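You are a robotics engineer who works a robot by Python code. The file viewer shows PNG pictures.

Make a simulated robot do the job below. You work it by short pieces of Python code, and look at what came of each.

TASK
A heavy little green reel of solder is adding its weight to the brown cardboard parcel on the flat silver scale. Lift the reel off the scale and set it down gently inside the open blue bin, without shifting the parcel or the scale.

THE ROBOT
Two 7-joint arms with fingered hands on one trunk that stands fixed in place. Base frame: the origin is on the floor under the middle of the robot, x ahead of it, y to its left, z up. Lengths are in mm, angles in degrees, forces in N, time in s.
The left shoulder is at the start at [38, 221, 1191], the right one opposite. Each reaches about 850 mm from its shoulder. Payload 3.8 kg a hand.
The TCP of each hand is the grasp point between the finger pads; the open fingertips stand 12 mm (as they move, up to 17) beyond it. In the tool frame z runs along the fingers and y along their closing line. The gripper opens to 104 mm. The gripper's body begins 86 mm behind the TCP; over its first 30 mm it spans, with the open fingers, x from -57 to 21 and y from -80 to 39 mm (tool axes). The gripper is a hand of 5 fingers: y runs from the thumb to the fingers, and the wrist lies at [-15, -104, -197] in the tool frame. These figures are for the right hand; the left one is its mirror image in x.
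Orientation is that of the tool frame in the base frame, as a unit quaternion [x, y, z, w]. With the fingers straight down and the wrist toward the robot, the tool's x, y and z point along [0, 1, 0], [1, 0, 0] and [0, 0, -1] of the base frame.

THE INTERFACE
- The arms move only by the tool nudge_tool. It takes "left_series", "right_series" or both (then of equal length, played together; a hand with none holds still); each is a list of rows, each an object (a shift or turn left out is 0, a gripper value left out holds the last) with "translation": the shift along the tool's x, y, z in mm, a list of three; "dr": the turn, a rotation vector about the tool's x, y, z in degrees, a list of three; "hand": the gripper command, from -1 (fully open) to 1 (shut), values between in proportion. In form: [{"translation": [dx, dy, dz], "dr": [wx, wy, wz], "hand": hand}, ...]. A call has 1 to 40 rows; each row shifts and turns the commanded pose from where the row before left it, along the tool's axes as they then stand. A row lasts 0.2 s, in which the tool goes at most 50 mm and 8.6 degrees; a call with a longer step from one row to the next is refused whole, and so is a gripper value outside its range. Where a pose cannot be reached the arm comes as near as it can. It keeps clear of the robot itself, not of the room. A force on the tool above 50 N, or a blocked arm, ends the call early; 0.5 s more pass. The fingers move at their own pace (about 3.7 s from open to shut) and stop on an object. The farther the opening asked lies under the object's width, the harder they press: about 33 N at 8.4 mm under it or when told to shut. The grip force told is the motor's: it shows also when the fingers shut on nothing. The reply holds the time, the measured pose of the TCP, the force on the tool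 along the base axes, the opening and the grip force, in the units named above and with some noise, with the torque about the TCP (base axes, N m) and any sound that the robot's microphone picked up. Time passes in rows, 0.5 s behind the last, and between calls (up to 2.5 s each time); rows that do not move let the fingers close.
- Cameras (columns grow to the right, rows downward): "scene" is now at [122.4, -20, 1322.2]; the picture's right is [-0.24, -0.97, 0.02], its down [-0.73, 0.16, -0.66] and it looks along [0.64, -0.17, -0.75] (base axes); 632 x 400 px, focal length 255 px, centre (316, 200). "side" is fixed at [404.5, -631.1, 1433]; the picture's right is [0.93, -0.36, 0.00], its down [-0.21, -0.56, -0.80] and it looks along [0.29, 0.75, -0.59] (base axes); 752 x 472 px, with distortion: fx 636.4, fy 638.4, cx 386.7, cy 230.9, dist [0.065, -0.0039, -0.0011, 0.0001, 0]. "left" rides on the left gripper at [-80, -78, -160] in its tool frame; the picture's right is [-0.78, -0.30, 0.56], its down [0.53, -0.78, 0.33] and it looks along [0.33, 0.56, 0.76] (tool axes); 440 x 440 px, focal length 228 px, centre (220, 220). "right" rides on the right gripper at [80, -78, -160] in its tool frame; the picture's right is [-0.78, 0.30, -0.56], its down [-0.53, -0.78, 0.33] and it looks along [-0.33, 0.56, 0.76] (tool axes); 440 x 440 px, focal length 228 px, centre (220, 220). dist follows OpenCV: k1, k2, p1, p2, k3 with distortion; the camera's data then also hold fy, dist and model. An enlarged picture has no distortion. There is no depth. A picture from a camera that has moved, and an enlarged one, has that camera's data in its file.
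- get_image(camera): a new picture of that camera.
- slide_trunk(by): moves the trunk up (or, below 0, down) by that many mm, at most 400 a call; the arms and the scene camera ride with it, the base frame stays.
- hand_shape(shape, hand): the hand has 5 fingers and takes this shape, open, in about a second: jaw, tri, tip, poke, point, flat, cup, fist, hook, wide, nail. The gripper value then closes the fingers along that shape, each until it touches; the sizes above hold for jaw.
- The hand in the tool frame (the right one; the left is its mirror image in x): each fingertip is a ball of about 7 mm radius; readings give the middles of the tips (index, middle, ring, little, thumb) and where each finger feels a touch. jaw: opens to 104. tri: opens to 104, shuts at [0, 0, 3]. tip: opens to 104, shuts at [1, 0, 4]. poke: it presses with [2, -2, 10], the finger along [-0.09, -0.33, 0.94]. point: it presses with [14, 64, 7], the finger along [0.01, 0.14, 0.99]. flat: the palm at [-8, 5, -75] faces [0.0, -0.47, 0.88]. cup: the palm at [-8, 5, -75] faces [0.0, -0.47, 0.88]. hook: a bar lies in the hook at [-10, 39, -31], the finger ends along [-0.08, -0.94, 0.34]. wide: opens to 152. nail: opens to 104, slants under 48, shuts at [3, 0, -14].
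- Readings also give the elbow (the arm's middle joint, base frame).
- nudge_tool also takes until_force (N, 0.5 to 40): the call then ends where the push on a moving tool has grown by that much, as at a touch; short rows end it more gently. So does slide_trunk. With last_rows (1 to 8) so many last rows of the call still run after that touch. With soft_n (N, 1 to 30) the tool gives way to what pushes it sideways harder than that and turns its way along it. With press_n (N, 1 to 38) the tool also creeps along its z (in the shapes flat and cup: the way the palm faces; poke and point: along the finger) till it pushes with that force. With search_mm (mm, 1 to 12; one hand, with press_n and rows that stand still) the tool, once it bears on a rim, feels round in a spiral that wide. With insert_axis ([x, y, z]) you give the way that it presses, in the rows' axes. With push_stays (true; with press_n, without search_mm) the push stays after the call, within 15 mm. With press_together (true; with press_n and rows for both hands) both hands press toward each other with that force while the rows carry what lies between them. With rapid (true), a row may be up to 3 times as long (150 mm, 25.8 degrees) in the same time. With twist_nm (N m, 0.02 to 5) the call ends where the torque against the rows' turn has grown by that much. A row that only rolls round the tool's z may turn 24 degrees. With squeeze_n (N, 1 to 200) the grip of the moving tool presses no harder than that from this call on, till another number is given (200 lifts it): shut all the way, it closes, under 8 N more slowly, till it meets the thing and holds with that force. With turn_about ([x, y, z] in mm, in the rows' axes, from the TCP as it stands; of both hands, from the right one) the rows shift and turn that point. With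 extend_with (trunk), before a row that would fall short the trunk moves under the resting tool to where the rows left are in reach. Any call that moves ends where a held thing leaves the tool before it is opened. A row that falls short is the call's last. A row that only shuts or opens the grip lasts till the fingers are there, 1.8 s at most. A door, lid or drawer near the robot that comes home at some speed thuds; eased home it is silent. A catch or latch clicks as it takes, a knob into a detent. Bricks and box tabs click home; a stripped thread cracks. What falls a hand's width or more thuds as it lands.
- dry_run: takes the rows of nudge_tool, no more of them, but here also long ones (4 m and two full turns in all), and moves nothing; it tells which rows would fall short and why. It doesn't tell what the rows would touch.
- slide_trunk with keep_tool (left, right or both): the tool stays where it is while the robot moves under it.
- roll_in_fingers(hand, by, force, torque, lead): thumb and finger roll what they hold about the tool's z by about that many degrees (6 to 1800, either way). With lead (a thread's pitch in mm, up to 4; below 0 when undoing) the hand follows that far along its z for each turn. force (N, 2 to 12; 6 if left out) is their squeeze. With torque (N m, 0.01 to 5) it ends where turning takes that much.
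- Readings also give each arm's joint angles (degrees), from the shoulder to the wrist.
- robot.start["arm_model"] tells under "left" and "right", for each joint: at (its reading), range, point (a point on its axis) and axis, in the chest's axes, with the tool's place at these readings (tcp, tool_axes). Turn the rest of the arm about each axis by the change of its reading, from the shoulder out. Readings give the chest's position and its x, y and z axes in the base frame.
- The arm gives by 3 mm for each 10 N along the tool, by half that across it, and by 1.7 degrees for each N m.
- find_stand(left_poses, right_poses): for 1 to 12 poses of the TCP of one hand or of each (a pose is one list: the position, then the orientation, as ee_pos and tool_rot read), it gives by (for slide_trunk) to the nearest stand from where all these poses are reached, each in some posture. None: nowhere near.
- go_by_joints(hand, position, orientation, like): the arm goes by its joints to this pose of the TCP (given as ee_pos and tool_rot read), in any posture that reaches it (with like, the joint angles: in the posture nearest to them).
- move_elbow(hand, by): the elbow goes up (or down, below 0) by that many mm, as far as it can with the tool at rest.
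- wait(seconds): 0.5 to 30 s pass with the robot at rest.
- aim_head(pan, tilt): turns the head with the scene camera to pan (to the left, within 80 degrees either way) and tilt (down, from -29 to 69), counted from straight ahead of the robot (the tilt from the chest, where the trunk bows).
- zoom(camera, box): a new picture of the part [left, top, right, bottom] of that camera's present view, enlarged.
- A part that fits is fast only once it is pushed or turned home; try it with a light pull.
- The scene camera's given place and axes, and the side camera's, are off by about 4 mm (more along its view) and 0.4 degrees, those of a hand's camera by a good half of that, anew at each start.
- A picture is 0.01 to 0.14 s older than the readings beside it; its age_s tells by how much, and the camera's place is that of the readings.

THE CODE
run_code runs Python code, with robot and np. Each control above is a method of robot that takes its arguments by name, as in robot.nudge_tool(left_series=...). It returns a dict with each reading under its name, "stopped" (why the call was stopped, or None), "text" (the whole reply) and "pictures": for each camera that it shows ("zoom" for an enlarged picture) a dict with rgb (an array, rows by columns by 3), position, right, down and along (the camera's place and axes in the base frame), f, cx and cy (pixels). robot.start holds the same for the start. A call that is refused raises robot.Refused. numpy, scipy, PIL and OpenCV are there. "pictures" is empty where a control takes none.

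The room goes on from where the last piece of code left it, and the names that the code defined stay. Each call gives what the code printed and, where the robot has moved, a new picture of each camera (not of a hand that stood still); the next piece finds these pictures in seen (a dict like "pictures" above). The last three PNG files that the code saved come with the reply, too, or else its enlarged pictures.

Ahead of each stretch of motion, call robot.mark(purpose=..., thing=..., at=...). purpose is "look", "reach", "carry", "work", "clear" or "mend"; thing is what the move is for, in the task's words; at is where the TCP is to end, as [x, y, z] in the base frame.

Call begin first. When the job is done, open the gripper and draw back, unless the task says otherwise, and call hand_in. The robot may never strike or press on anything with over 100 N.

Request:
begin()

```text
The code runs in /workdir/runs/start0.
time: 0.0
left_ee_pos: [489.3, 133.6, 1077.7]
left_tool_rot: [0.708, 0.707, 0.0, 0.0]
left_ft_force: [-0.1, -0.7, 0.1]
left_ft_torque: [-0.03, 0.02, -0.01]
left_width: 103.6
left_gripper_force: 0.0
left_shape: jaw
left_fingertips: [[-6.1, 57.7, 3.7], [10.3, 59.7, 3.5], [28.3, 59.8, -0.2], [42.9, 57.3, -18.7], [-0.7, -57.9, 2.0]]
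left_joint angles: [56.0, 28.0, -29.8, 119.7, 34.1, -113.9, 42.2]
left_elbow: [260.3, 344.4, 1040.0]
right_ee_pos: [468.9, -310.6, 1015.2]
right_tool_rot: [0.708, 0.707, -0.001, 0.001]
right_ft_force: [-0.9, 0.3, 0.4]
right_ft_torque: [0.01, -0.01, 0.01]
right_width: 103.8
right_gripper_force: 0.1
right_shape: jaw
right_fingertips: [[5.1, 57.9, 3.2], [-10.8, 59.5, 3.8], [-28.1, 59.4, -0.5], [-43.0, 57.0, -19.2], [-0.6, -59.7, 1.4]]
right_joint angles: [29.0, 73.2, -13.6, 124.3, 60.3, -77.8, 37.5]
right_elbow: [102.2, -499.4, 1119.9]
trunk travel left (down, up): [-266.0, 190.0]
chest position: [-1.1, 0.1, 1195.7]
chest axes: [[0.9953, -0.0002, -0.0964], [0.0002, 1.0, 0.0001], [0.0964, -0.0001, 0.9953]]
head pan, tilt: [-13.8, 43.0]
at 0 s; pictures: scene, right, left, side
```

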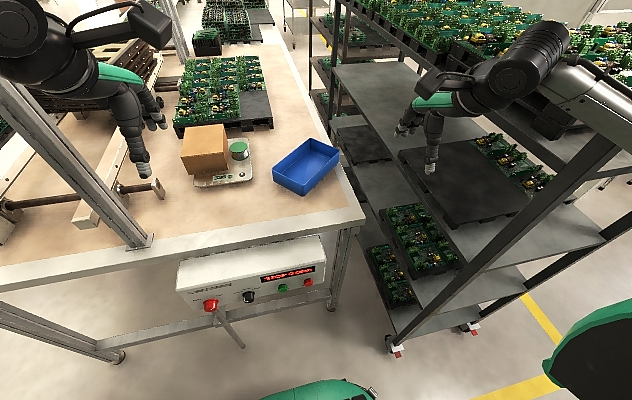

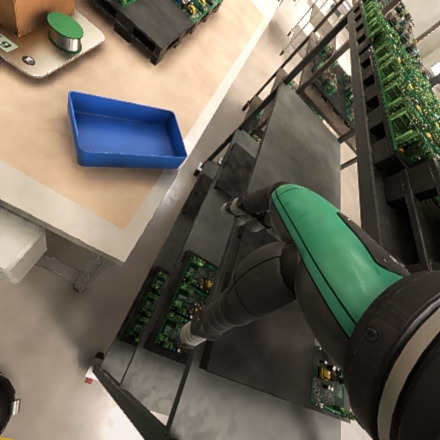

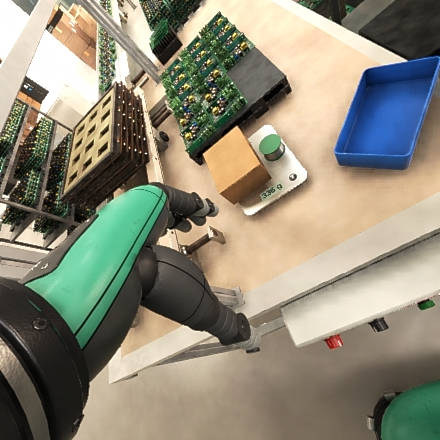

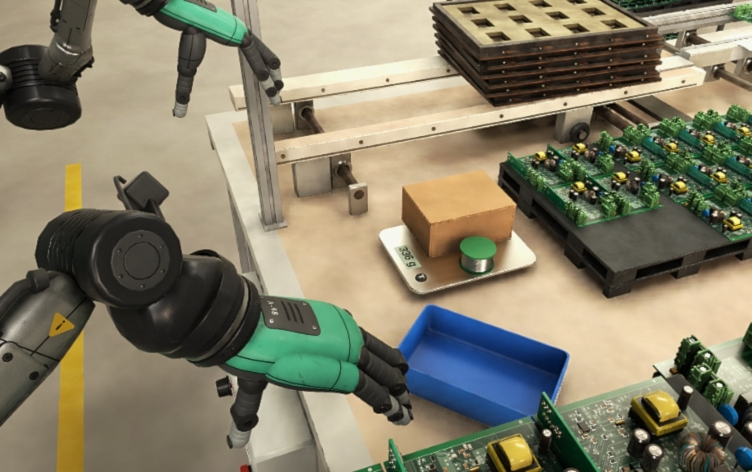

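```python
from PIL import Image
import cv2, json
S=robot.start
print(S.keys())
for k,p in S['pictures'].items():
    print(k,{a:b for a,b in p.items() if a!='rgb'})
print(json.dumps(S['arm_model'],default=str))
Z={}
Z['side']=robot.zoom(camera='side',box=[370,150,550,310])['pictures']['zoom']
Z['scene']=robot.zoom(camera='scene',box=[170,110,270,200])['pictures']['zoom']
Z['left']=robot.zoom(camera='left',box=[195,110,315,230])['pictures']['zoom']
for k,p in Z.items():
    print(k,p['rgb'].shape,{a:b for a,b in p.items() if a!='rgb'})
    Image.fromarray(p['rgb']).save(f'z_{k}.png')
```

```text
dict_keys(['stopped', 'text', 'time', 'left_ee_pos', 'left_tool_rot', 'left_ft_force', 'left_ft_torque', 'left_width', 'left_gripper_force', 'left_shape', 'left_fingertips', 'left_joint angles', 'left_elbow', 'right_ee_pos', 'right_tool_rot', 'right_ft_force', 'right_ft_torque', 'right_width', 'right_gripper_force', 'right_shape', 'right_fingertips', 'right_joint angles', 'right_elbow', 'trunk travel left (down, up)', 'chest position', 'chest axes', 'head pan, tilt', 'pictures', 'arm_model'])
scene {'position': array([ 122.4,  -20. , 1322.2]), 'right': array([-0.2373, -0.9712,  0.0229]), 'down': array([-0.7296,  0.1626, -0.6643]), 'along': array([ 0.6414, -0.1744, -0.7472]), 'f': 254.6, 'cx': 316.0, 'cy': 200.0, 'age_s': 0.025}
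right {'position': array([ 391.1, -229.7, 1175.4]), 'right': array([ 0.2964, -0.7755,  0.5576]), 'down': array([-0.7774, -0.5351, -0.3309]), 'along': array([ 0.5549, -0.3353, -0.7613]), 'f': 228.2, 'cx': 220.0, 'cy': 220.0, 'age_s': 0.039}
left {'position': array([ 411.5,   52.6, 1238.2]), 'right': array([-0.2949, -0.7759, -0.5576]), 'down': array([-0.7776,  0.534 , -0.3318]), 'along': array([ 0.5553,  0.3358, -0.7609]), 'f': 228.2, 'cx': 220.0, 'cy': 220.0, 'age_s': 0.039}
side {'position': array([ 404.5, -631.1, 1433. ]), 'right': array([ 0.9335, -0.3587,  0.    ]), 'down': array([-0.2133, -0.5552, -0.8039]), 'along': array([ 0.2883,  0.7504, -0.5948]), 'f': 636.4, 'cx': 386.7, 'cy': 230.9, 'fy': 638.4, 'dist': array([ 0.065 , -0.0039, -0.0011,  0.0001,  0.    ]), 'model': 'radial', 'age_s': 0.125}
{"left": {"at": [56.0, 27.99, -29.78, 119.71, 34.07, -113.91, 42.2], "range": [[-66.0, 170.0], [-23.0, 147.0], [-147.0, 147.0], [2.0, 144.0], [-164.0, 164.0], [-115.0, 115.0], [-172.0, 172.0]], "point": [[39.7, 152.1, 0.2], [39.7, 221.2, 0.2], [103.9, 262.3, -43.0], [273.6, 345.2, -126.5], [326.1, 286.5, -51.2], [376.6, 149.6, 117.6], [413.8, 149.6, 77.0]], "axis": [[0.0, -1.0, 0.0001], [0.5591, 0.0, 0.8291], [-0.7321, -0.4693, 0.4937], [0.06, -0.7664, -0.6395], [-0.2265, 0.6135, -0.7565], [-0.495, -0.7414, -0.4531], [-0.6752, -0.0001, 0.7377]], "slides": [false, false, false, false, false, false, false], "tcp": [499.4, 134.6, -68.8], "tool_axes": [[-0.0007, 1.0, -0.0005], [0.9955, 0.0008, 0.0953], [0.0953, -0.0004, -0.9955]]}, "right": {"at": [28.95, 73.25, -13.62, 124.33, 60.31, -77.8, 37.53], "range": [[-66.0, 170.0], [-23.0, 147.0], [-147.0, 147.0], [2.0, 144.0], [-164.0, 164.0], [-115.0, 115.0], [-172.0, 172.0]], "point": [[39.7, -152.0, 0.2], [39.7, -221.0, 0.3], [52.0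, -304.9, -21.8], [108.9, -498.7, -65.3], [203.2, -458.4, -28.3], [362.3, -325.4, 53.8], [399.5, -325.5, 13.3]], "axis": [[0.0, -1.0, 0.0001], [-0.8749, 0.0, -0.4843], [0.1396, -0.9576, -0.2521], [-0.2447, -0.2801, 0.9283], [0.7137, 0.5961, 0.368], [0.449, -0.7924, 0.4129], [0.6763, -0.0006, -0.7366]], "slides": [false, false, false, false, false, false, false], "tcp": [485.4, -310.6, -132.4], "tool_axes": [[-0.0003, 1.0, -0.0012], [0.9953, 0.0005, 0.0969], [0.0969, -0.0011, -0.9953]]}}
side (472, 752, 3) {'position': array([ 404.5, -631.1, 1433. ]), 'right': array([ 0.9335, -0.3587,  0.    ]), 'down': array([-0.2133, -0.5552, -0.8039]), 'along': array([ 0.2883,  0.7504, -0.5948]), 'f': 1884.4, 'cx': 159.9, 'cy': 238.2, 'age_s': 0.125}
scene (400, 632, 3) {'position': array([ 122.4,  -20. , 1322.2]), 'right': array([-0.2373, -0.9712,  0.0229]), 'down': array([-0.7296,  0.1626, -0.6643]), 'along': array([ 0.6414, -0.1744, -0.7472]), 'f': 1131.5, 'cx': 742.7, 'cy': 400.0, 'age_s': 0.025}
left (440, 440, 3) {'position': array([ 411.5,   52.6, 1238.2]), 'right': array([-0.2949, -0.7759, -0.5576]), 'down': array([-0.7776,  0.534 , -0.3318]), 'along': array([ 0.5553,  0.3358, -0.7609]), 'f': 836.7, 'cx': 91.7, 'cy': 403.3, 'age_s': 0.039}
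at 0 s; pictures: z_side.png, z_scene.png, z_left.png
```

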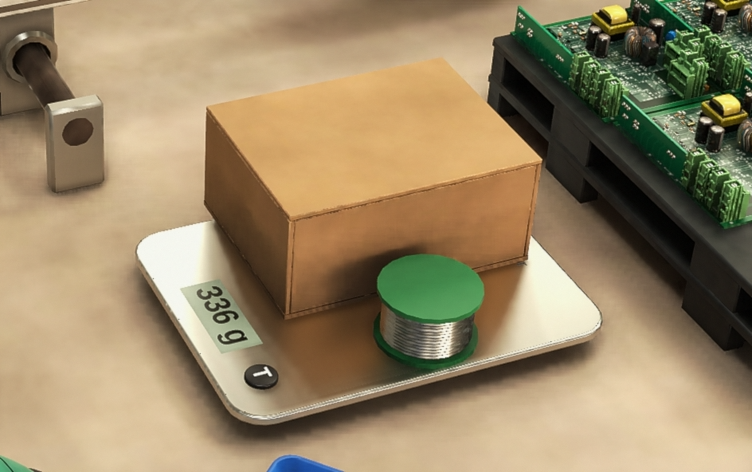

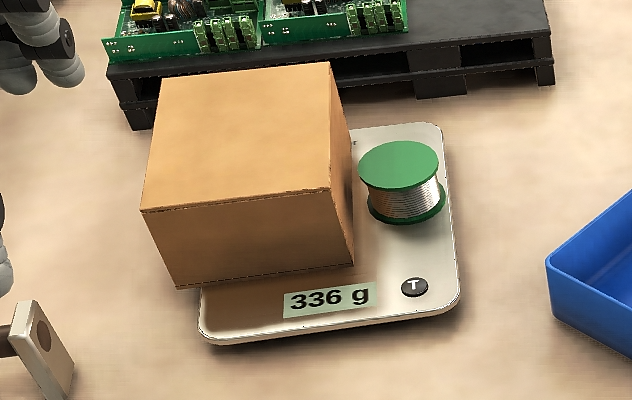

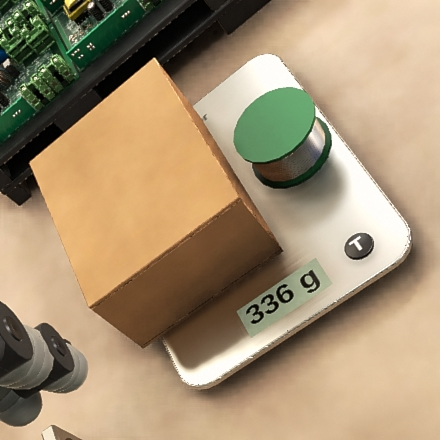

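```python
Z['right']=robot.zoom(camera='right',box=[0,0,110,110])['pictures']['zoom']
Z['side_bin']=robot.zoom(camera='side',box=[370,290,600,440])['pictures']['zoom']
Z['scene_bin']=robot.zoom(camera='scene',box=[255,125,365,205])['pictures']['zoom']
for k in ['right','side_bin','scene_bin']:
    Image.fromarray(Z[k]['rgb']).save(f'z_{k}.png')
```

```text
at 0 s; pictures: z_right.png, z_side_bin.png, z_scene_bin.png
```

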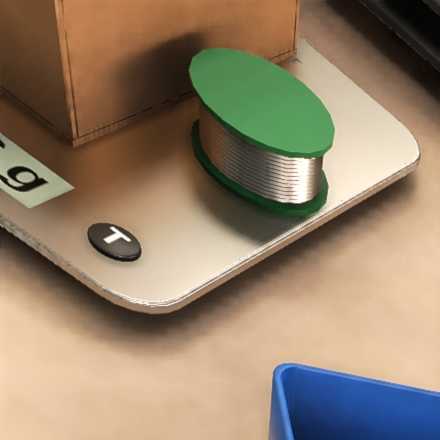

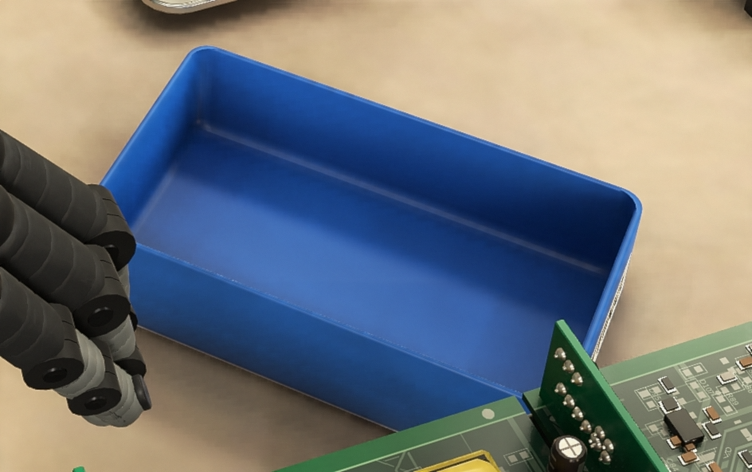

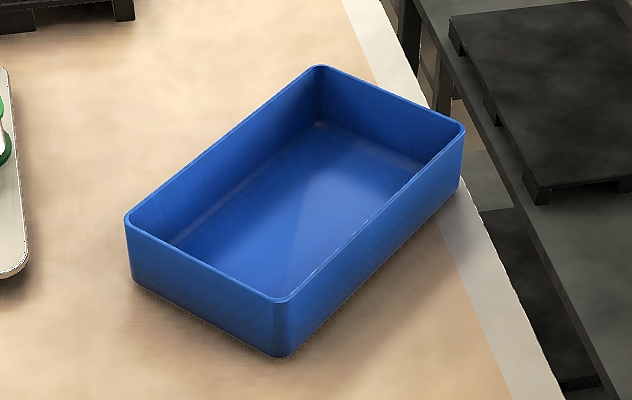

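```python
def ray(p,uv):
    d=p['along']+p['right']*(uv[0]-p['cx'])/p['f']+p['down']*(uv[1]-p['cy'])/p.get('fy',p['f'])
    return np.array(p['position'],float), d/np.linalg.norm(d)
def tri(*obs):
    A=np.zeros((3,3));b=np.zeros(3);R=[]
    for p,uv in obs:
        o,d=ray(p,uv);M=np.eye(3)-np.outer(d,d);A+=M;b+=M@o;R.append((o,M))
    X=np.linalg.solve(A,b)
    return X.round(1),[round(float(np.linalg.norm(M@(X-o))),1) for o,M in R]
def onz(p,uv,z):
    o,d=ray(p,uv);return o+d*(z-o[2])/d[2]
def proj(p,X):
    v=np.array(X,float)-p['position'];z=v@p['along']
    return np.stack([p['cx']+p['f']*(v@p['right'])/z,p['cy']+p.get('fy',p['f'])*(v@p['down'])/z],-1)
print('reel top',tri((Z['side'],(430,288)),(Z['scene'],(398,165)),(Z['left'],(275,125)),(Z['right'],(262,103))))
print('T button',tri((Z['side'],(261,375)),(Z['scene'],(414,286)),(Z['left'],(359,245)),(Z['right'],(115,240))))
print('parcel near-right top',tri((Z['side'],(291,220)),(Z['scene'],(330,188)),(Z['left'],(239,197))))
print('parcel far-right top',tri((Z['side'],(542,161)),(Z['scene'],(329,62)),(Z['left'],(156,58))))
print('parcel near-left top',tri((Z['side'],(207,107)),(Z['scene'],(140,210)),(Z['left'],(89,307))))
print('parcel far-left top',tri((Z['side'],(442,58)),(Z['scene'],(162,78)),(Z['left'],(30,162))))
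print('parcel near-right bot',tri((Z['side'],(287,318)),(Z['scene'],(354,265)),(Z['left'],(282,251)),(Z['right'],(75,146))))
print('parcel far-right bot',tri((Z['side'],(527,261)),(Z['right'],(297,54))))
Z['left_bin']=robot.zoom(camera='left',box=[315,50,440,175])['pictures']['zoom']
Z['right_bin']=robot.zoom(camera='right',box=[55,60,200,205])['pictures']['zoom']
for k in ['left_bin','right_bin']:
    Image.fromarray(Z[k]['rgb']).resize((880,880),Image.LANCZOS).save(f'z_{k}.png')
```

```text
reel top (array([819.2,  46.9, 819.7]), [2.5, 6.5, 1.5, 7.1])
T button (array([723.9,  46.1, 789.7]), [3.0, 5.9, 0.9, 7.2])
parcel near-right top (array([753.5,  87. , 858.2]), [1.6, 3.6, 2.0])
parcel far-right top (array([901.9,  86.4, 859. ]), [1.2, 4.5, 3.6])
parcel near-left top (array([752.4, 200.6, 860.2]), [1.4, 4.3, 2.9])
parcel far-left top (array([901.3, 200.3, 860.4]), [1.4, 4.9, 3.6])
parcel near-right bot (array([756.6,  86.3, 787.2]), [3.2, 5.8, 1.4, 7.6])
parcel far-right bot (array([894.7,  75.1, 794.3]), [4.1, 4.1])
at 0 s; pictures: z_left_bin.png, z_right_bin.png
```

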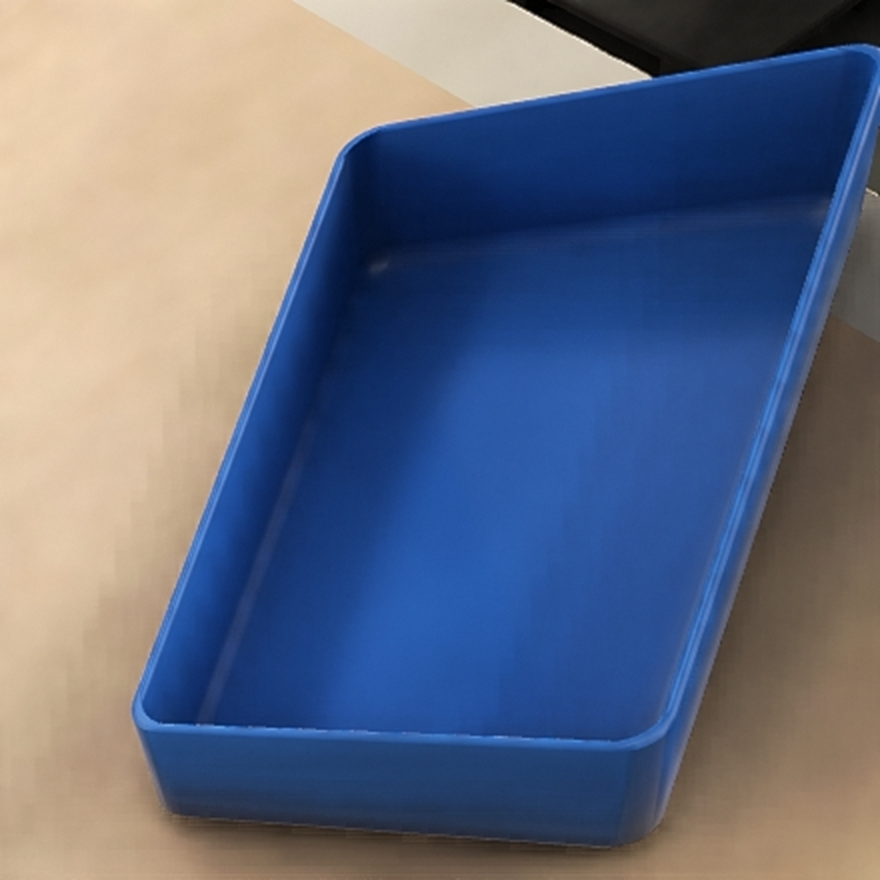

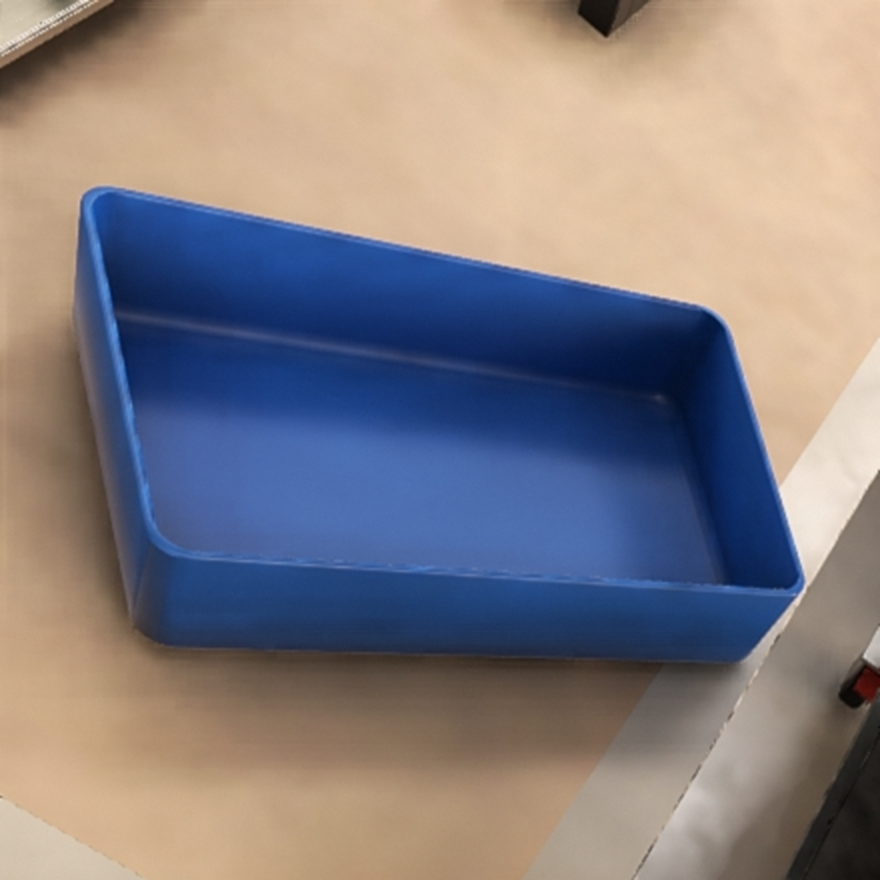

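```python
from scipy.optimize import least_squares
from scipy.spatial.transform import Rotation as Rot
def greenfit(k,box):
    im=Z[k]['rgb'].astype(int)
    m=((im[...,1]-im[...,0]>25)&(im[...,1]-im[...,2]>20)&(im[...,1]>95)).astype(np.uint8)
    mm=np.zeros_like(m);mm[box[1]:box[3],box[0]:box[2]]=1;m*=mm
    m=cv2.morphologyEx(m,cv2.MORPH_OPEN,np.ones((5,5),np.uint8))
    cs,_=cv2.findContours(m,cv2.RETR_EXTERNAL,cv2.CHAIN_APPROX_NONE);c=max(cs,key=cv2.contourArea)
    return c[:,0,:].astype(float),cv2.fitEllipse(c)
rim={}
for k,b in dict(side=[360,240,500,330],scene=[345,130,450,200],left=[225,80,325,170],right=[180,40,345,165]).items():
    rim[k],e=greenfit(k,b);print(k,e)
obs={
'reel':[('side',(430,287)),('scene',(398,164.5)),('left',(275,125)),('right',(262,102.5))],
'T':[('side',(261,375)),('scene',(414,286)),('left',(359,245)),('right',(115,240))],
'pNRt':[('side',(291,220)),('scene',(330,188)),('left',(239,197))],
'pFRt':[('side',(542,161)),('scene',(329,62)),('left',(156,58))],
'pNLt':[('side',(207,107)),('scene',(140,210)),('left',(89,307))],
'pFLt':[('side',(442,58)),('scene',(162,78)),('left',(30,162))],
'pNRb':[('side',(287,318)),('scene',(354,265)),('left',(282,251)),('right',(75,146))],
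'pFRb':[('side',(527,261)),('right',(297,54))],
'A':[('side_bin',(201,47)),('scene_bin',(125,217)),('left_bin',(69,360)),('right_bin',(44,95))],
'B':[('side_bin',(638,197)),('scene_bin',(319,65)),('left_bin',(176,68)),('right_bin',(360,156))],
'C':[('scene_bin',(465,127)),('left_bin',(438,24)),('right_bin',(402,296))],
'D':[('scene_bin',(281,302)),('left_bin',(327.5,371)),('right_bin',(80,275))],
'Db':[('scene_bin',(281,358)),('left_bin',(323,420)),('right_bin',(72,318))],
}
cams=['side','scene','left','right'];names=list(obs)
X0=np.array([tri(*[(Z[k],uv) for k,uv in obs[n]])[0] for n in names])
def adj(p,c):
    R=Rot.from_rotvec(np.radians(c[3:6]));q=dict(p)
    q['position']=p['position']+c[:3]
    for a in ['right','down','along']:q[a]=R.apply(np.array(p[a]))
    return q
def res(v):
    C=v[:24].reshape(4,6);X=v[24:].reshape(-1,3);r=[]
    for i,c in enumerate(cams):
        s=1 if i<2 else .6
        r+=list(C[i,:3]/(3*s))+list(C[i,3:]/(.3*s))
    for n,x in zip(names,X):
        for k,uv in obs[n]:
            r+=list((proj(adj(Z[k],C[cams.index(k.split('_')[0])]),x)-uv)/(1.2 if n[0] in 'rTp' else 2.5))
    g=dict(zip(names,X))
    for a,b in [('pNRt','pFRt'),('pNRt','pNLt'),('pNRt','pFLt'),('pNRb','pFRb'),('A','B'),('A','C'),('A','D')]:r.append((g[a][2]-g[b][2])/.5)
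    for a,b in [('pNRt','pNRb'),('pFRt','pFRb')]:r+=list((g[a][:2]-g[b][:2])/.5)
    return np.array(r)
sol=least_squares(res,np.r_[np.zeros(24),X0.ravel()])
CC=dict(zip(cams,sol.x[:24].reshape(4,6)));G=dict(zip(names,sol.x[24:].reshape(-1,3)))
print(sol.cost)
for k in CC:print(k,CC[k].round(2))
for k in G:print(k,G[k].round(1))
for k in cams:
    p=adj(Z[k],CC[k]);P=np.array([onz(p,uv,G['reel'][2]) for uv in rim[k]])[:,:2]
    f=least_squares(lambda v:np.linalg.norm(P-v[:2],axis=1)-v[2],[820,47,25]);print(k,f.x.round(1))
```

```text
side ((431.20355224609375, 287.986083984375), (65.93760681152344, 106.75576782226562), 99.47459411621094)
scene ((397.9124450683594, 164.05877685546875), (45.90943908691406, 80.46168518066406), 82.43000793457031)
left ((273.9559326171875, 124.04313659667969), (60.84758377075195, 90.0677261352539), 50.79393768310547)
right ((262.7158508300781, 101.47514343261719), (74.9146728515625, 163.72677612304688), 121.30413818359375)
11.917011834477622
side [ 0.23 -2.28 -1.34 -0.26 -0.04 -0.29]
scene [ 1.23 -1.13 -3.33 -0.33  0.37  0.02]
left [ 0.25  0.54  0.04 -0.04  0.    0.09]
right [-0.78  0.69  1.64  0.15 -0.03  0.01]
reel [825.3  47.6 812. ]
T [728.9  46.5 781.5]
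pNRt [761.6  87.2 846.7]
pFRt [912.4  86.6 846.9]
pNLt [761.8 203.8 846.8]
pFLt [913.3 203.4 846.8]
pNRb [761.9  87.2 778.8]
pFRb [912.3  86.6 778.6]
A [700.7 -42.8 812. ]
B [ 830.7 -189.1  812. ]
C [ 744.8 -265.9  811.9]
D [ 613.7 -119.   812. ]
Db [ 612.5 -118.7  768. ]
side [826.4  47.3  28.4]
scene [826.9  47.5  27.7]
left [827.1  47.6  27.8]
right [826.4  47.4  28.1]
at 0 s; pictures: none, as the robot has not moved
```

```python
R0=Rot.from_matrix(np.array([[0,1,0],[1,0,0],[0,0,-1]]).T)
def ori(yaw=0,pitch=0,roll=0):
    # pitch>0: fingers lean forward (away from robot)
    return Rot.from_euler('z',yaw,degrees=True)*Rot.from_euler('y',-pitch,degrees=True)*Rot.from_euler('x',roll,degrees=True)*R0
def pose(p,R): return [float(x) for x in p]+[float(x) for x in R.as_quat()]
for yaw in [0,15,30]:
    for pitch in [0,10,20,30]:
        r=robot.find_stand(right_poses=[pose([826,50,797],ori(yaw,pitch)),pose([826,45,880],ori(yaw,pitch))])
        print('R',yaw,pitch,r['text'])
for yaw in [0,-15]:
    for pitch in [0,15,30]:
        r=robot.find_stand(left_poses=[pose([826,45,797],ori(yaw,pitch)),pose([826,45,880],ori(yaw,pitch))])
        print('L',yaw,pitch,r['text'])
for k in ['scene','side']:
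    im=robot.get_image(camera=k)['pictures'][k]['rgb']
    Image.fromarray(im).resize((im.shape[1]*2,im.shape[0]*2),Image.LANCZOS).save(f'big_{k}.png')
```

```text
R 0 0 by: None
R 0 10 by: None
R 0 20 by: None
R 0 30 by: -200.0
R 15 0 by: None
R 15 10 by: None
R 15 20 by: None
R 15 30 by: -200.0
R 30 0 by: None
R 30 10 by: None
R 30 20 by: None
R 30 30 by: -200.0
L 0 0 by: None
L 0 15 by: -200.0
L 0 30 by: -200.0
L -15 0 by: None
L -15 15 by: -200.0
L -15 30 by: -200.0
at 0 s; pictures: scene, side, big_scene.png, big_side.png
```

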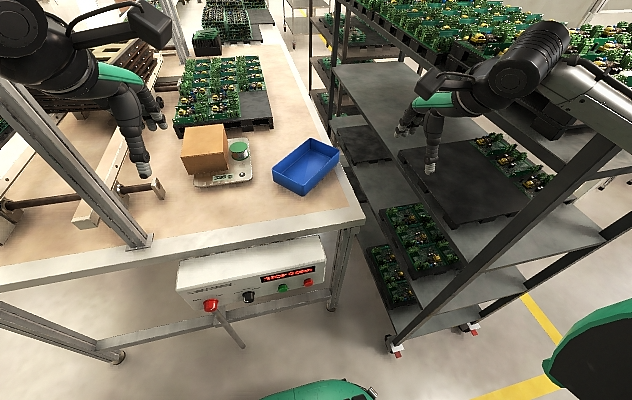

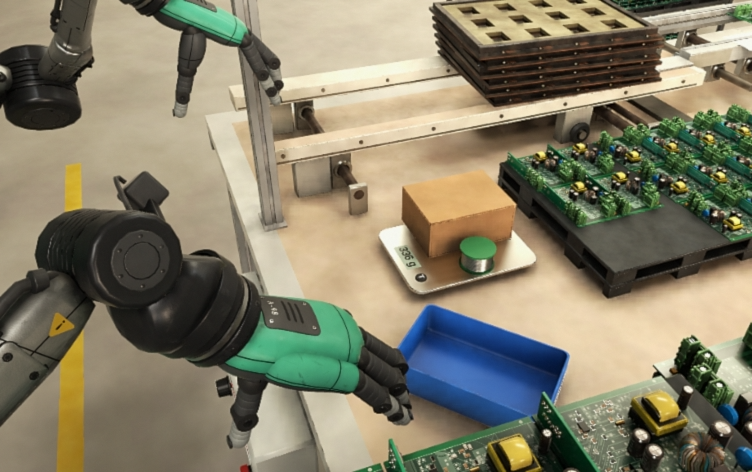

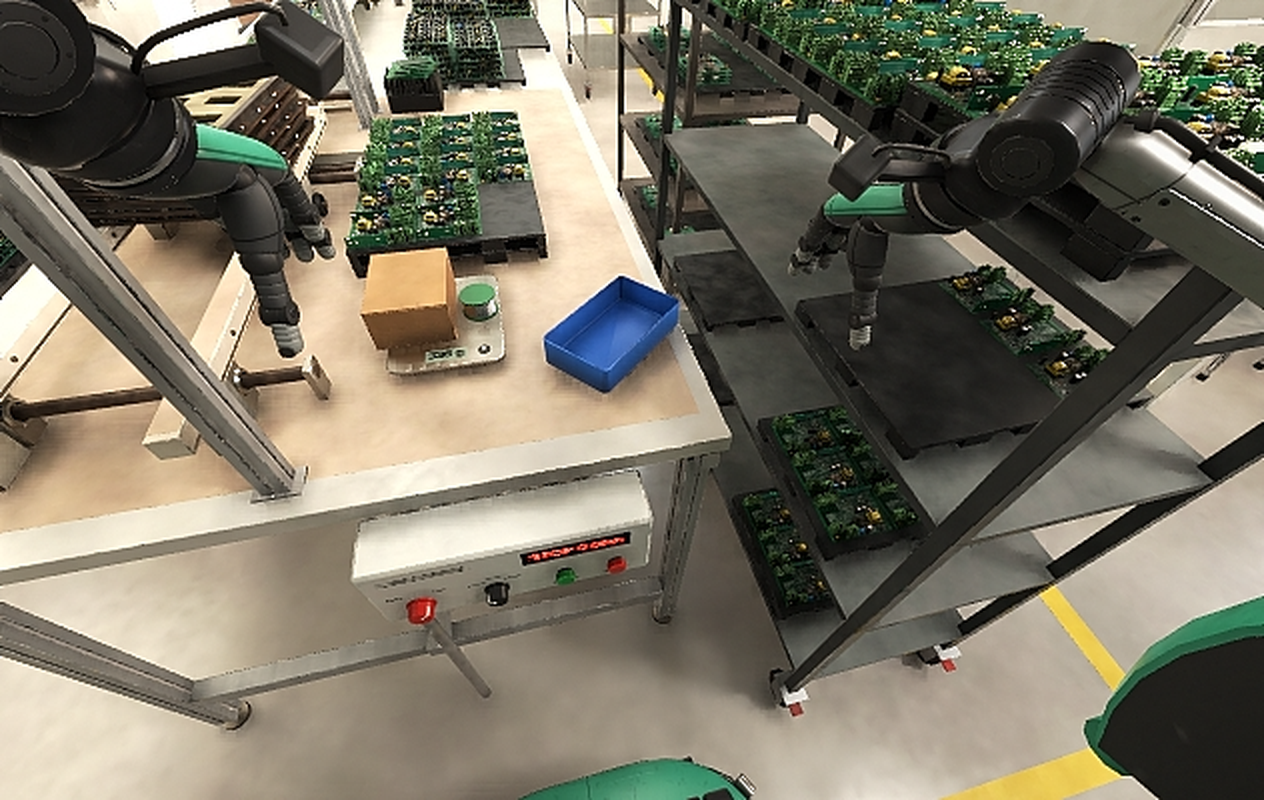

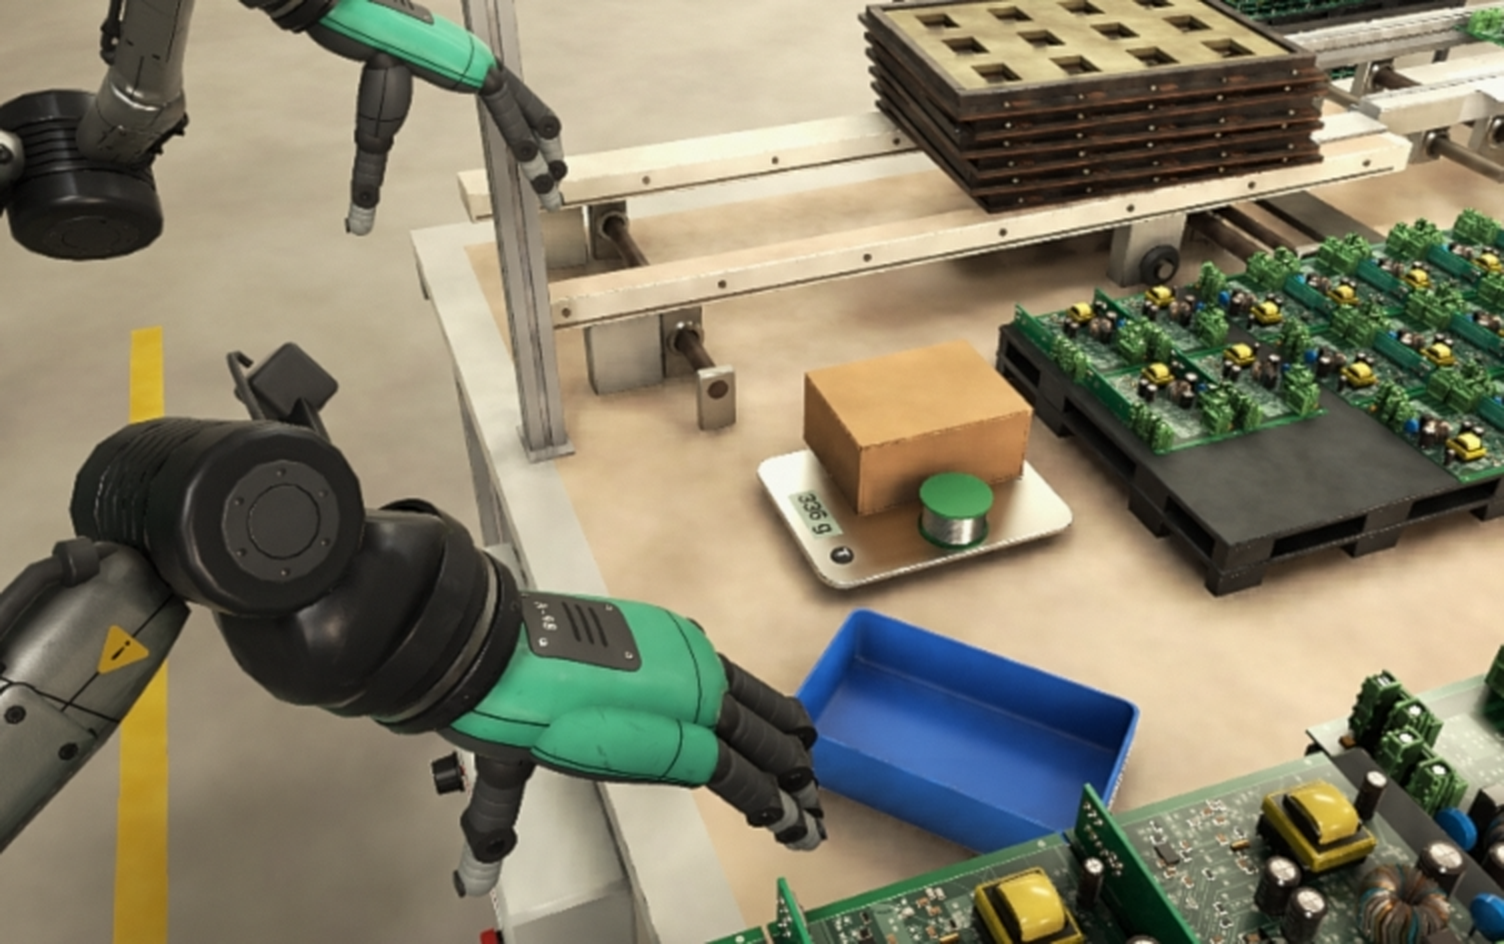

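```python
Ps={k:adj(S['pictures'][k],CC[k]) for k in cams}
sc=Ps['scene']
print('cart near-left post bottom',onz(sc,(396,342),100), onz(sc,(394,350),0))
print('cart near-right post bottom',onz(sc,(471,321),100))
print('alu post base',onz(sc,(140,241),767),onz(Ps['side'],(273,224),767))
print('table corner',onz(sc,(365,218),767),onz(sc,(0,284),767))
print('ctrl box',onz(sc,(176,290),720),onz(sc,(325,258),720))
# post line
for z in [900,1000,1100,1150,1200]:
    print(z,'post top?',onz(sc,(610,142),z).round(), 'top shelf edge',onz(sc,(345,5),z).round(),onz(sc,(430,70),z).round(),onz(Ps['side'],(390,460),z).round(),onz(Ps['side'],(660,378),z).round())
import time
t=time.time()
for yaw in [0,-15,-30,-45]:
    for roll in [10,20,30,40]:
        out=[]
        for pitch in [0,5,10,15,20]:
            r=robot.find_stand(right_poses=[pose([826,48,799],ori(yaw,pitch,roll))])
            out.append(r['by'])
        print(yaw,roll,out)
print(time.time()-t, ori(0,0,30).as_matrix().round(2))
```

```text
cart near-left post bottom [ 291.68359124 -455.31107134  100.        ] [ 277.35644905 -467.4921815     0.        ]
cart near-right post bottom [ 291.11014822 -830.19330973  100.        ]
alu post base [552.72870664 304.96954637 767.        ] [549.42300021 287.63623424 767.        ]
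table corner [ 499.72609038 -268.13236427  767.        ] [501.52202954 571.27320648 767.        ]
ctrl box [427.45034098 225.32234611 720.        ] [ 430.56085687 -138.70809799  720.        ]
900 post top? [  517. -1011.   900.] top shelf edge [2161. -735.  900.] [1073. -749.  900.] [ 537. -307.  900.] [ 842. -319.  900.]
1000 post top? [ 423. -775. 1000.] top shelf edge [1674. -564. 1000.] [ 846. -575. 1000.] [ 512. -368. 1000.] [ 760. -378. 1000.]
1100 post top? [ 329. -538. 1100.] top shelf edge [1188. -394. 1100.] [ 620. -401. 1100.] [ 487. -430. 1100.] [ 678. -438. 1100.]
1150 post top? [ 282. -420. 1150.] top shelf edge [ 945. -309. 1150.] [ 506. -315. 1150.] [ 475. -460. 1150.] [ 636. -467. 1150.]
1200 post top? [ 235. -302. 1200.] top shelf edge [ 702. -224. 1200.] [ 393. -228. 1200.] [ 462. -491. 1200.] [ 595. -497. 1200.]
0 10 [None, None, None, None, -200.0]
0 20 [None, None, None, -200.0, -200.0]
0 30 [None, None, None, -200.0, -200.0]
0 40 [None, None, None, -200.0, -200.0]
-15 10 [None, None, None, None, None]
-15 20 [None, None, None, -200.0, -200.0]
-15 30 [None, None, -200.0, -200.0, -200.0]
-15 40 [None, -200.0, -200.0, -200.0, -200.0]
-30 10 [None, None, None, None, None]
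-30 20 [None, None, None, None, None]
-30 30 [None, None, -200.0, -200.0, -200.0]
-30 40 [-200.0, -200.0, -200.0, -200.0, -200.0]
-45 10 [None, None, None, None, None]
-45 20 [None, None, None, None, None]
-45 30 [None, None, None, None, None]
-45 40 [-200.0, -200.0, -200.0, -200.0, -200.0]
9.602473735809326 [[ 0.    1.    0.  ]
 [ 0.87  0.    0.5 ]
 [ 0.5   0.   -0.87]]
at 0 s; pictures: scene, side
```

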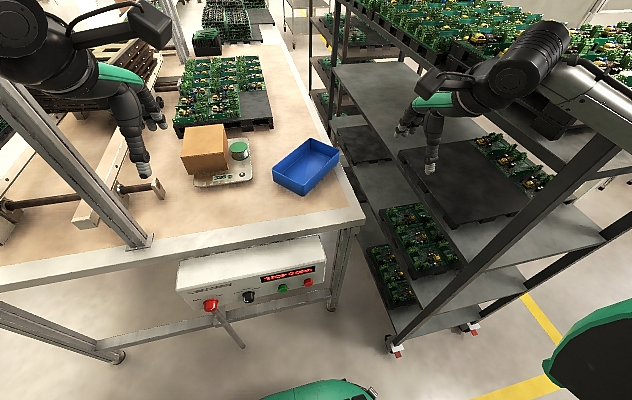

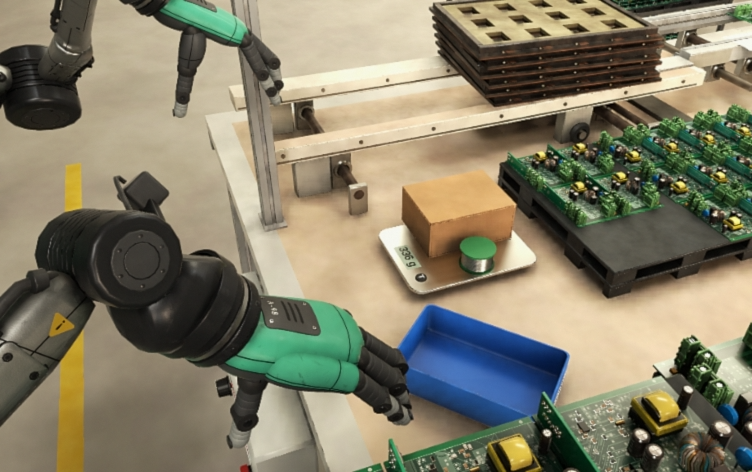

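```python
Wt=np.array([-15,-104.5,-197.3])
def stand_w(w,R):
    return robot.find_stand(right_poses=[pose(np.array(w)-R.apply(Wt),R)])['by']
Rt=ori(0,30,0)
for z in [1300,1200,1100,1000,900,800,700,600]:
    line=[];prev='x'
    for x in range(400,820,10):
        b=stand_w([x,-221,z],Rt)
        if b!=prev: line.append((x,b));prev=b
        if b is None:break
    print(z,line)
```

```text
1300 [(400, 0.0), (620, -100.0), (630, None)]
1200 [(400, 0.0), (550, -100.0), (650, -200.0), (660, None)]
1100 [(400, 0.0), (540, -100.0), (580, -200.0), (700, None)]
1000 [(400, 0.0), (510, -100.0), (570, -200.0), (710, None)]
900 [(400, 0.0), (450, -100.0), (550, -200.0), (710, None)]
800 [(400, -100.0), (490, -200.0), (690, None)]
700 [(400, -100.0), (410, -200.0), (660, None)]
600 [(400, -200.0), (590, None)]
at 0 s; pictures: scene, side
```

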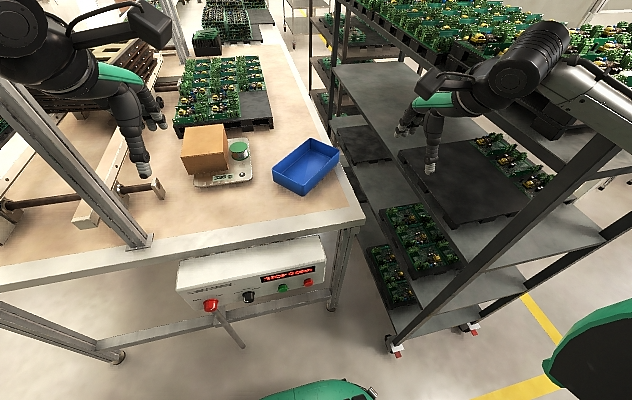

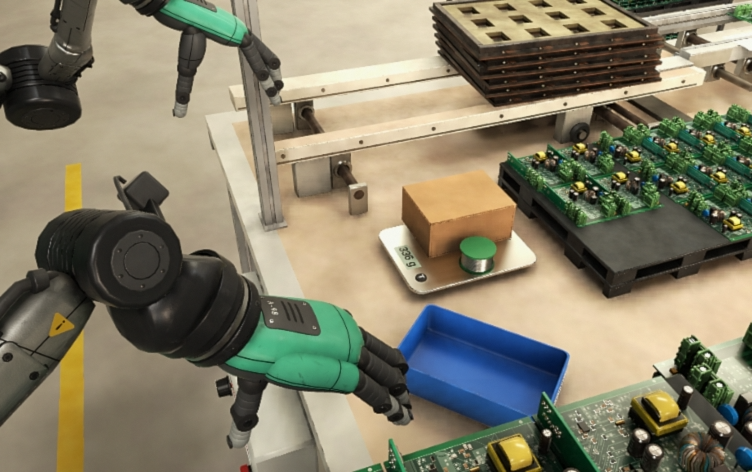

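```python
from scipy.spatial.transform import Slerp
def rows_from(p0,Ra,poses,hands=None):
    rows=[];p=np.array(p0,float);R=Ra
    for i,(q,Rq) in enumerate(poses):
        row=dict(translation=[float(v) for v in R.inv().apply(np.array(q,float)-p)],dr=[float(v) for v in (R.inv()*Rq).as_rotvec(degrees=True)])
        if hands is not None and hands[i] is not None: row['hand']=float(hands[i])
        rows.append(row);p=np.array(q,float);R=Rq
    return rows
pR=np.array(S['right_ee_pos']);RR=Rot.from_quat(S['right_tool_rot'])
for o in [(0,0,0),(0,10,0),(0,10,10),(-5,10,20),(-10,10,20),(-10,10,25),(-15,10,30),(-15,5,30)]:
    r=robot.dry_run(right_series=rows_from(pR,RR,[([826,48,799],ori(*o))]))
    print(o,(np.array([826,48,799])+ori(*o).apply(Wt)).round(),r['text'])
for p in [[680,-60,1090],[720,-30,1090],[740,-20,1100],[700,-40,1130]]:
    print(p,robot.dry_run(right_series=rows_from(pR,RR,[(p,ori(-12,10,25))]))['text'])
```

```text
(0, 0, 0) [722.  33. 996.] right hand would fall short: row 1 (row 1: the arm is stretched; short by 148.0 mm and 0.0 degrees; no clear posture reaches the last pose from here; with extend_with the robot looks for a place from which the rows are in reach)
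right fingertips at the last pose, as now bent (base frame): [[883.0, 55.0, 798.0], [884.0, 38.0, 797.0], [884.0, 21.0, 801.0], [882.0, 6.0, 820.0], [766.0, 49.0, 799.0]]
(0, 10, 0) [689.  33. 975.] right hand would fall short: row 1 (row 1: the arm is stretched; short by 124.0 mm and 3.0 degrees; the last pose is in reach with the trunk moved by -200.0 mm; with extend_with the robot looks for a place from which the rows are in reach)
right fingertips at the last pose, as now bent (base frame): [[883.0, 55.0, 808.0], [884.0, 38.0, 807.0], [883.0, 21.0, 811.0], [878.0, 6.0, 829.0], [767.0, 49.0, 788.0]]
(0, 10, 10) [690.  -1. 970.] right hand would fall short: row 1 (row 1: the arm is stretched; short by 118.0 mm and 3.0 degrees; the last pose is in reach with the trunk moved by -200.0 mm; with extend_with the robot looks for a place from which the rows are in reach)
right fingertips at the last pose, as now bent (base frame): [[882.0, 56.0, 809.0], [884.0, 39.0, 805.0], [884.0, 22.0, 806.0], [879.0, 3.0, 822.0], [767.0, 49.0, 788.0]]
(-5, 10, 20) [685. -22. 958.] right hand would fall short: row 1 (row 1: the arm is stretched; short by 112.0 mm and 5.0 degrees; the last pose is in reach with the trunk moved by -200.0 mm; with extend_with the robot looks for a place from which the rows are in reach)
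right fingertips at the last pose, as now bent (base frame): [[883.0, 51.0, 810.0], [883.0, 35.0, 803.0], [882.0, 18.0, 801.0], [876.0, -3.0, 814.0], [768.0, 55.0, 788.0]]
(-10, 10, 20) [680.  -9. 958.] right hand would fall short: row 1 (row 1: the arm is stretched; short by 110.0 mm and 5.0 degrees; the last pose is in reach with the trunk moved by -200.0 mm; with extend_with the robot looks for a place from which the rows are in reach)
right fingertips at the last pose, as now bent (base frame): [[883.0, 46.0, 810.0], [882.0, 30.0, 803.0], [879.0, 13.0, 801.0], [872.0, -7.0, 814.0], [768.0, 60.0, 788.0]]
(-10, 10, 25) [678. -24. 951.] right hand would fall short: row 1 (row 1: the arm is stretched; short by 107.0 mm and 6.0 degrees; the last pose is in reach with the trunk moved by -250.0 mm; with extend_with the robot looks for a place from which the rows are in reach)
right fingertips at the last pose, as now bent (base frame): [[883.0, 46.0, 811.0], [882.0, 31.0, 803.0], [880.0, 14.0, 799.0], [872.0, -7.0, 809.0], [768.0, 60.0, 789.0]]
(-15, 10, 30) [670. -26. 942.] right hand would fall short: row 1 (row 1: the arm is stretched; short by 101.0 mm and 7.0 degrees; the last pose is in reach with the trunk moved by -250.0 mm; with extend_with the robot looks for a place from which the rows are in reach)
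right fingertips at the last pose, as now bent (base frame): [[882.0, 41.0, 811.0], [881.0, 26.0, 802.0], [877.0, 10.0, 797.0], [868.0, -11.0, 805.0], [769.0, 65.0, 789.0]]
(-15, 5, 30) [683. -29. 953.] right hand would fall short: row 1 (row 1: the arm is stretched; short by 110.0 mm and 7.0 degrees; the last pose is in reach with the trunk moved by -250.0 mm; with extend_with the robot looks for a place from which the rows are in reach)
right fingertips at the last pose, as now bent (base frame): [[883.0, 41.0, 806.0], [881.0, 26.0, 797.0], [877.0, 10.0, 792.0], [868.0, -11.0, 800.0], [769.0, 65.0, 794.0]]
[680, -60, 1090] every row is in reach
right fingertips at the last pose, as now bent (base frame): [[736.0, -65.0, 1101.0], [736.0, -80.0, 1093.0], [733.0, -97.0, 1090.0], [724.0, -117.0, 1100.0], [623.0, -47.0, 1079.0]]
[720, -30, 1090] every row is in reach
right fingertips at the last pose, as now bent (base frame): [[776.0, -35.0, 1101.0], [776.0, -50.0, 1094.0], [773.0, -67.0, 1090.0], [764.0, -87.0, 1100.0], [663.0, -17.0, 1079.0]]
[740, -20, 1100] every row is in reach
right fingertips at the last pose, as now bent (base frame): [[796.0, -25.0, 1111.0], [796.0, -40.0, 1104.0], [793.0, -57.0, 1100.0], [784.0, -77.0, 1110.0], [683.0, -7.0, 1089.0]]
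[700, -40, 1130] every row is in reach
right fingertips at the last pose, as now bent (base frame): [[756.0, -45.0, 1141.0], [756.0, -60.0, 1134.0], [753.0, -77.0, 1130.0], [744.0, -97.0, 1140.0], [643.0, -27.0, 1119.0]]
at 0 s; pictures: scene, side
```

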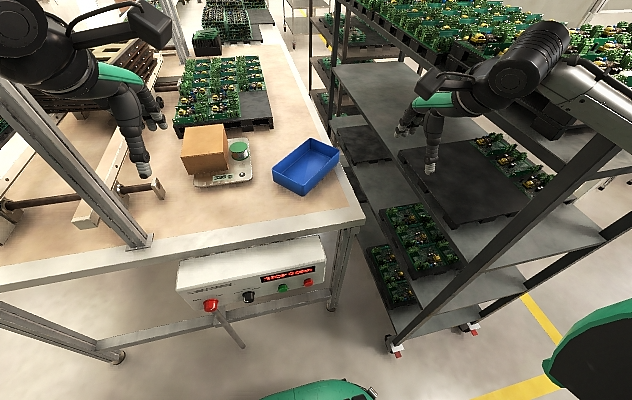

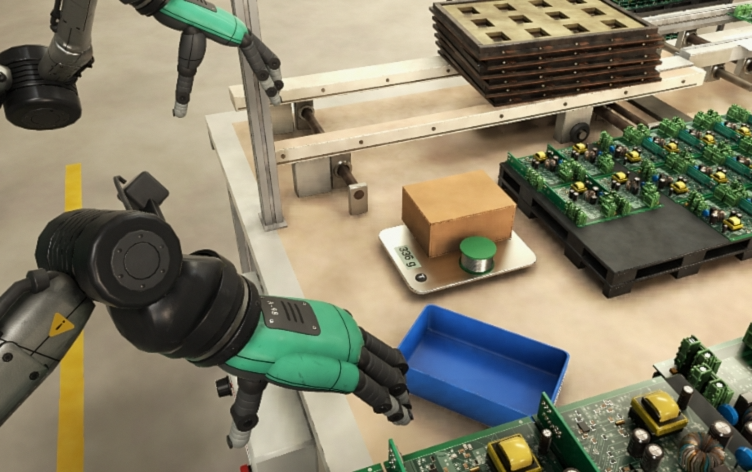

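```python
import re
def chk(p,o):
    t=robot.dry_run(right_series=rows_from(pR,RR,[(p,ori(*o))]))['text']
    m=re.search(r'trunk moved by (-?[\d.]+)',t)
    return m.group(1) if m else ('ok' if 'every row' in t else None)
for o in [(0,0,10),(0,0,20),(0,5,0),(0,5,10),(0,5,15),(-5,5,15),(0,8,12),(-5,8,15),(0,10,15)]:
    print(o,[(x,chk([x,48,799],o)) for x in (816,826,836,846,856)])
```

```text
(0, 0, 10) [(816, '-250.0'), (826, None), (836, None), (846, None), (856, None)]
(0, 0, 20) [(816, '-200.0'), (826, '-250.0'), (836, '-250.0'), (846, None), (856, None)]
(0, 5, 0) [(816, '-250.0'), (826, '-250.0'), (836, None), (846, None), (856, None)]
(0, 5, 10) [(816, '-200.0'), (826, '-250.0'), (836, '-250.0'), (846, None), (856, None)]
(0, 5, 15) [(816, '-200.0'), (826, '-200.0'), (836, '-250.0'), (846, '-250.0'), (856, None)]
(-5, 5, 15) [(816, '-200.0'), (826, '-200.0'), (836, '-250.0'), (846, '-250.0'), (856, None)]
(0, 8, 12) [(816, '-200.0'), (826, '-200.0'), (836, '-200.0'), (846, '-250.0'), (856, '-250.0')]
(-5, 8, 15) [(816, '-200.0'), (826, '-200.0'), (836, '-200.0'), (846, '-250.0'), (856, '-250.0')]
(0, 10, 15) [(816, '-250.0'), (826, '-200.0'), (836, '-200.0'), (846, '-250.0'), (856, '-250.0')]
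at 0 s; pictures: scene, side
```

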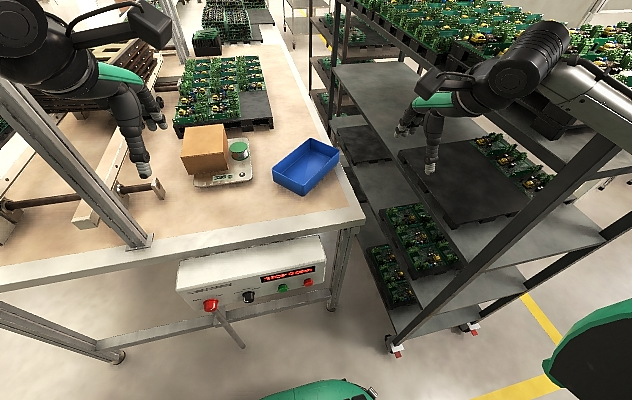

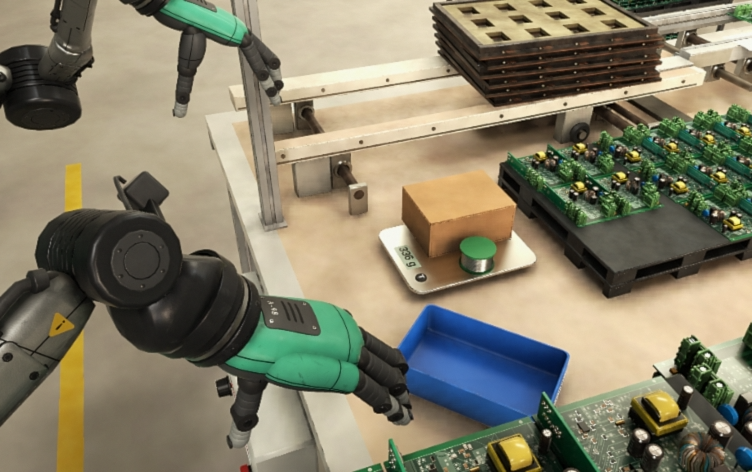

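```python
pL=np.array(S['left_ee_pos']);RL=Rot.from_quat(S['left_tool_rot'])
for d in [(-100,0,0),(-100,0,250)]:
    print(d,robot.dry_run(left_series=rows_from(pL,RL,[(pL+np.array(d)*s,RL) for s in np.linspace(.1,1,10)]))['text'])
Rg=ori(-3,8,15)
for p in [[700,-70,950],[720,-50,950],[740,-30,945],[760,-10,940]]:
    print(p,robot.dry_run(right_series=rows_from(pR,RR,[(p,Rg),(np.array(p)+[-90,0,250],Rg)]))['text'])
```

```text
(-100, 0, 0) every row is in reach
left fingertips at the last pose, as now bent (base frame): [[447.0, 129.0, 1075.0], [448.0, 146.0, 1074.0], [449.0, 163.0, 1078.0], [446.0, 178.0, 1097.0], [330.0, 134.0, 1076.0]]
(-100, 0, 250) every row is in reach
left fingertips at the last pose, as now bent (base frame): [[447.0, 129.0, 1325.0], [448.0, 146.0, 1324.0], [449.0, 163.0, 1328.0], [446.0, 178.0, 1347.0], [330.0, 135.0, 1326.0]]
[700, -70, 950] every row is in reach
right fingertips at the last pose, as now bent (base frame): [[667.0, -66.0, 1208.0], [668.0, -83.0, 1203.0], [667.0, -100.0, 1202.0], [662.0, -119.0, 1216.0], [551.0, -67.0, 1191.0]]
[720, -50, 950] every row is in reach
right fingertips at the last pose, as now bent (base frame): [[687.0, -46.0, 1208.0], [688.0, -63.0, 1203.0], [687.0, -80.0, 1202.0], [682.0, -99.0, 1216.0], [571.0, -47.0, 1191.0]]
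[740, -30, 945] every row is in reach
right fingertips at the last pose, as now bent (base frame): [[707.0, -26.0, 1203.0], [708.0, -43.0, 1198.0], [707.0, -60.0, 1197.0], [702.0, -79.0, 1211.0], [591.0, -27.0, 1186.0]]
[760, -10, 940] every row is in reach
right fingertips at the last pose, as now bent (base frame): [[727.0, -6.0, 1198.0], [728.0, -23.0, 1193.0], [727.0, -40.0, 1192.0], [722.0, -59.0, 1206.0], [611.0, -6.0, 1181.0]]
at 0 s; pictures: scene, side
```

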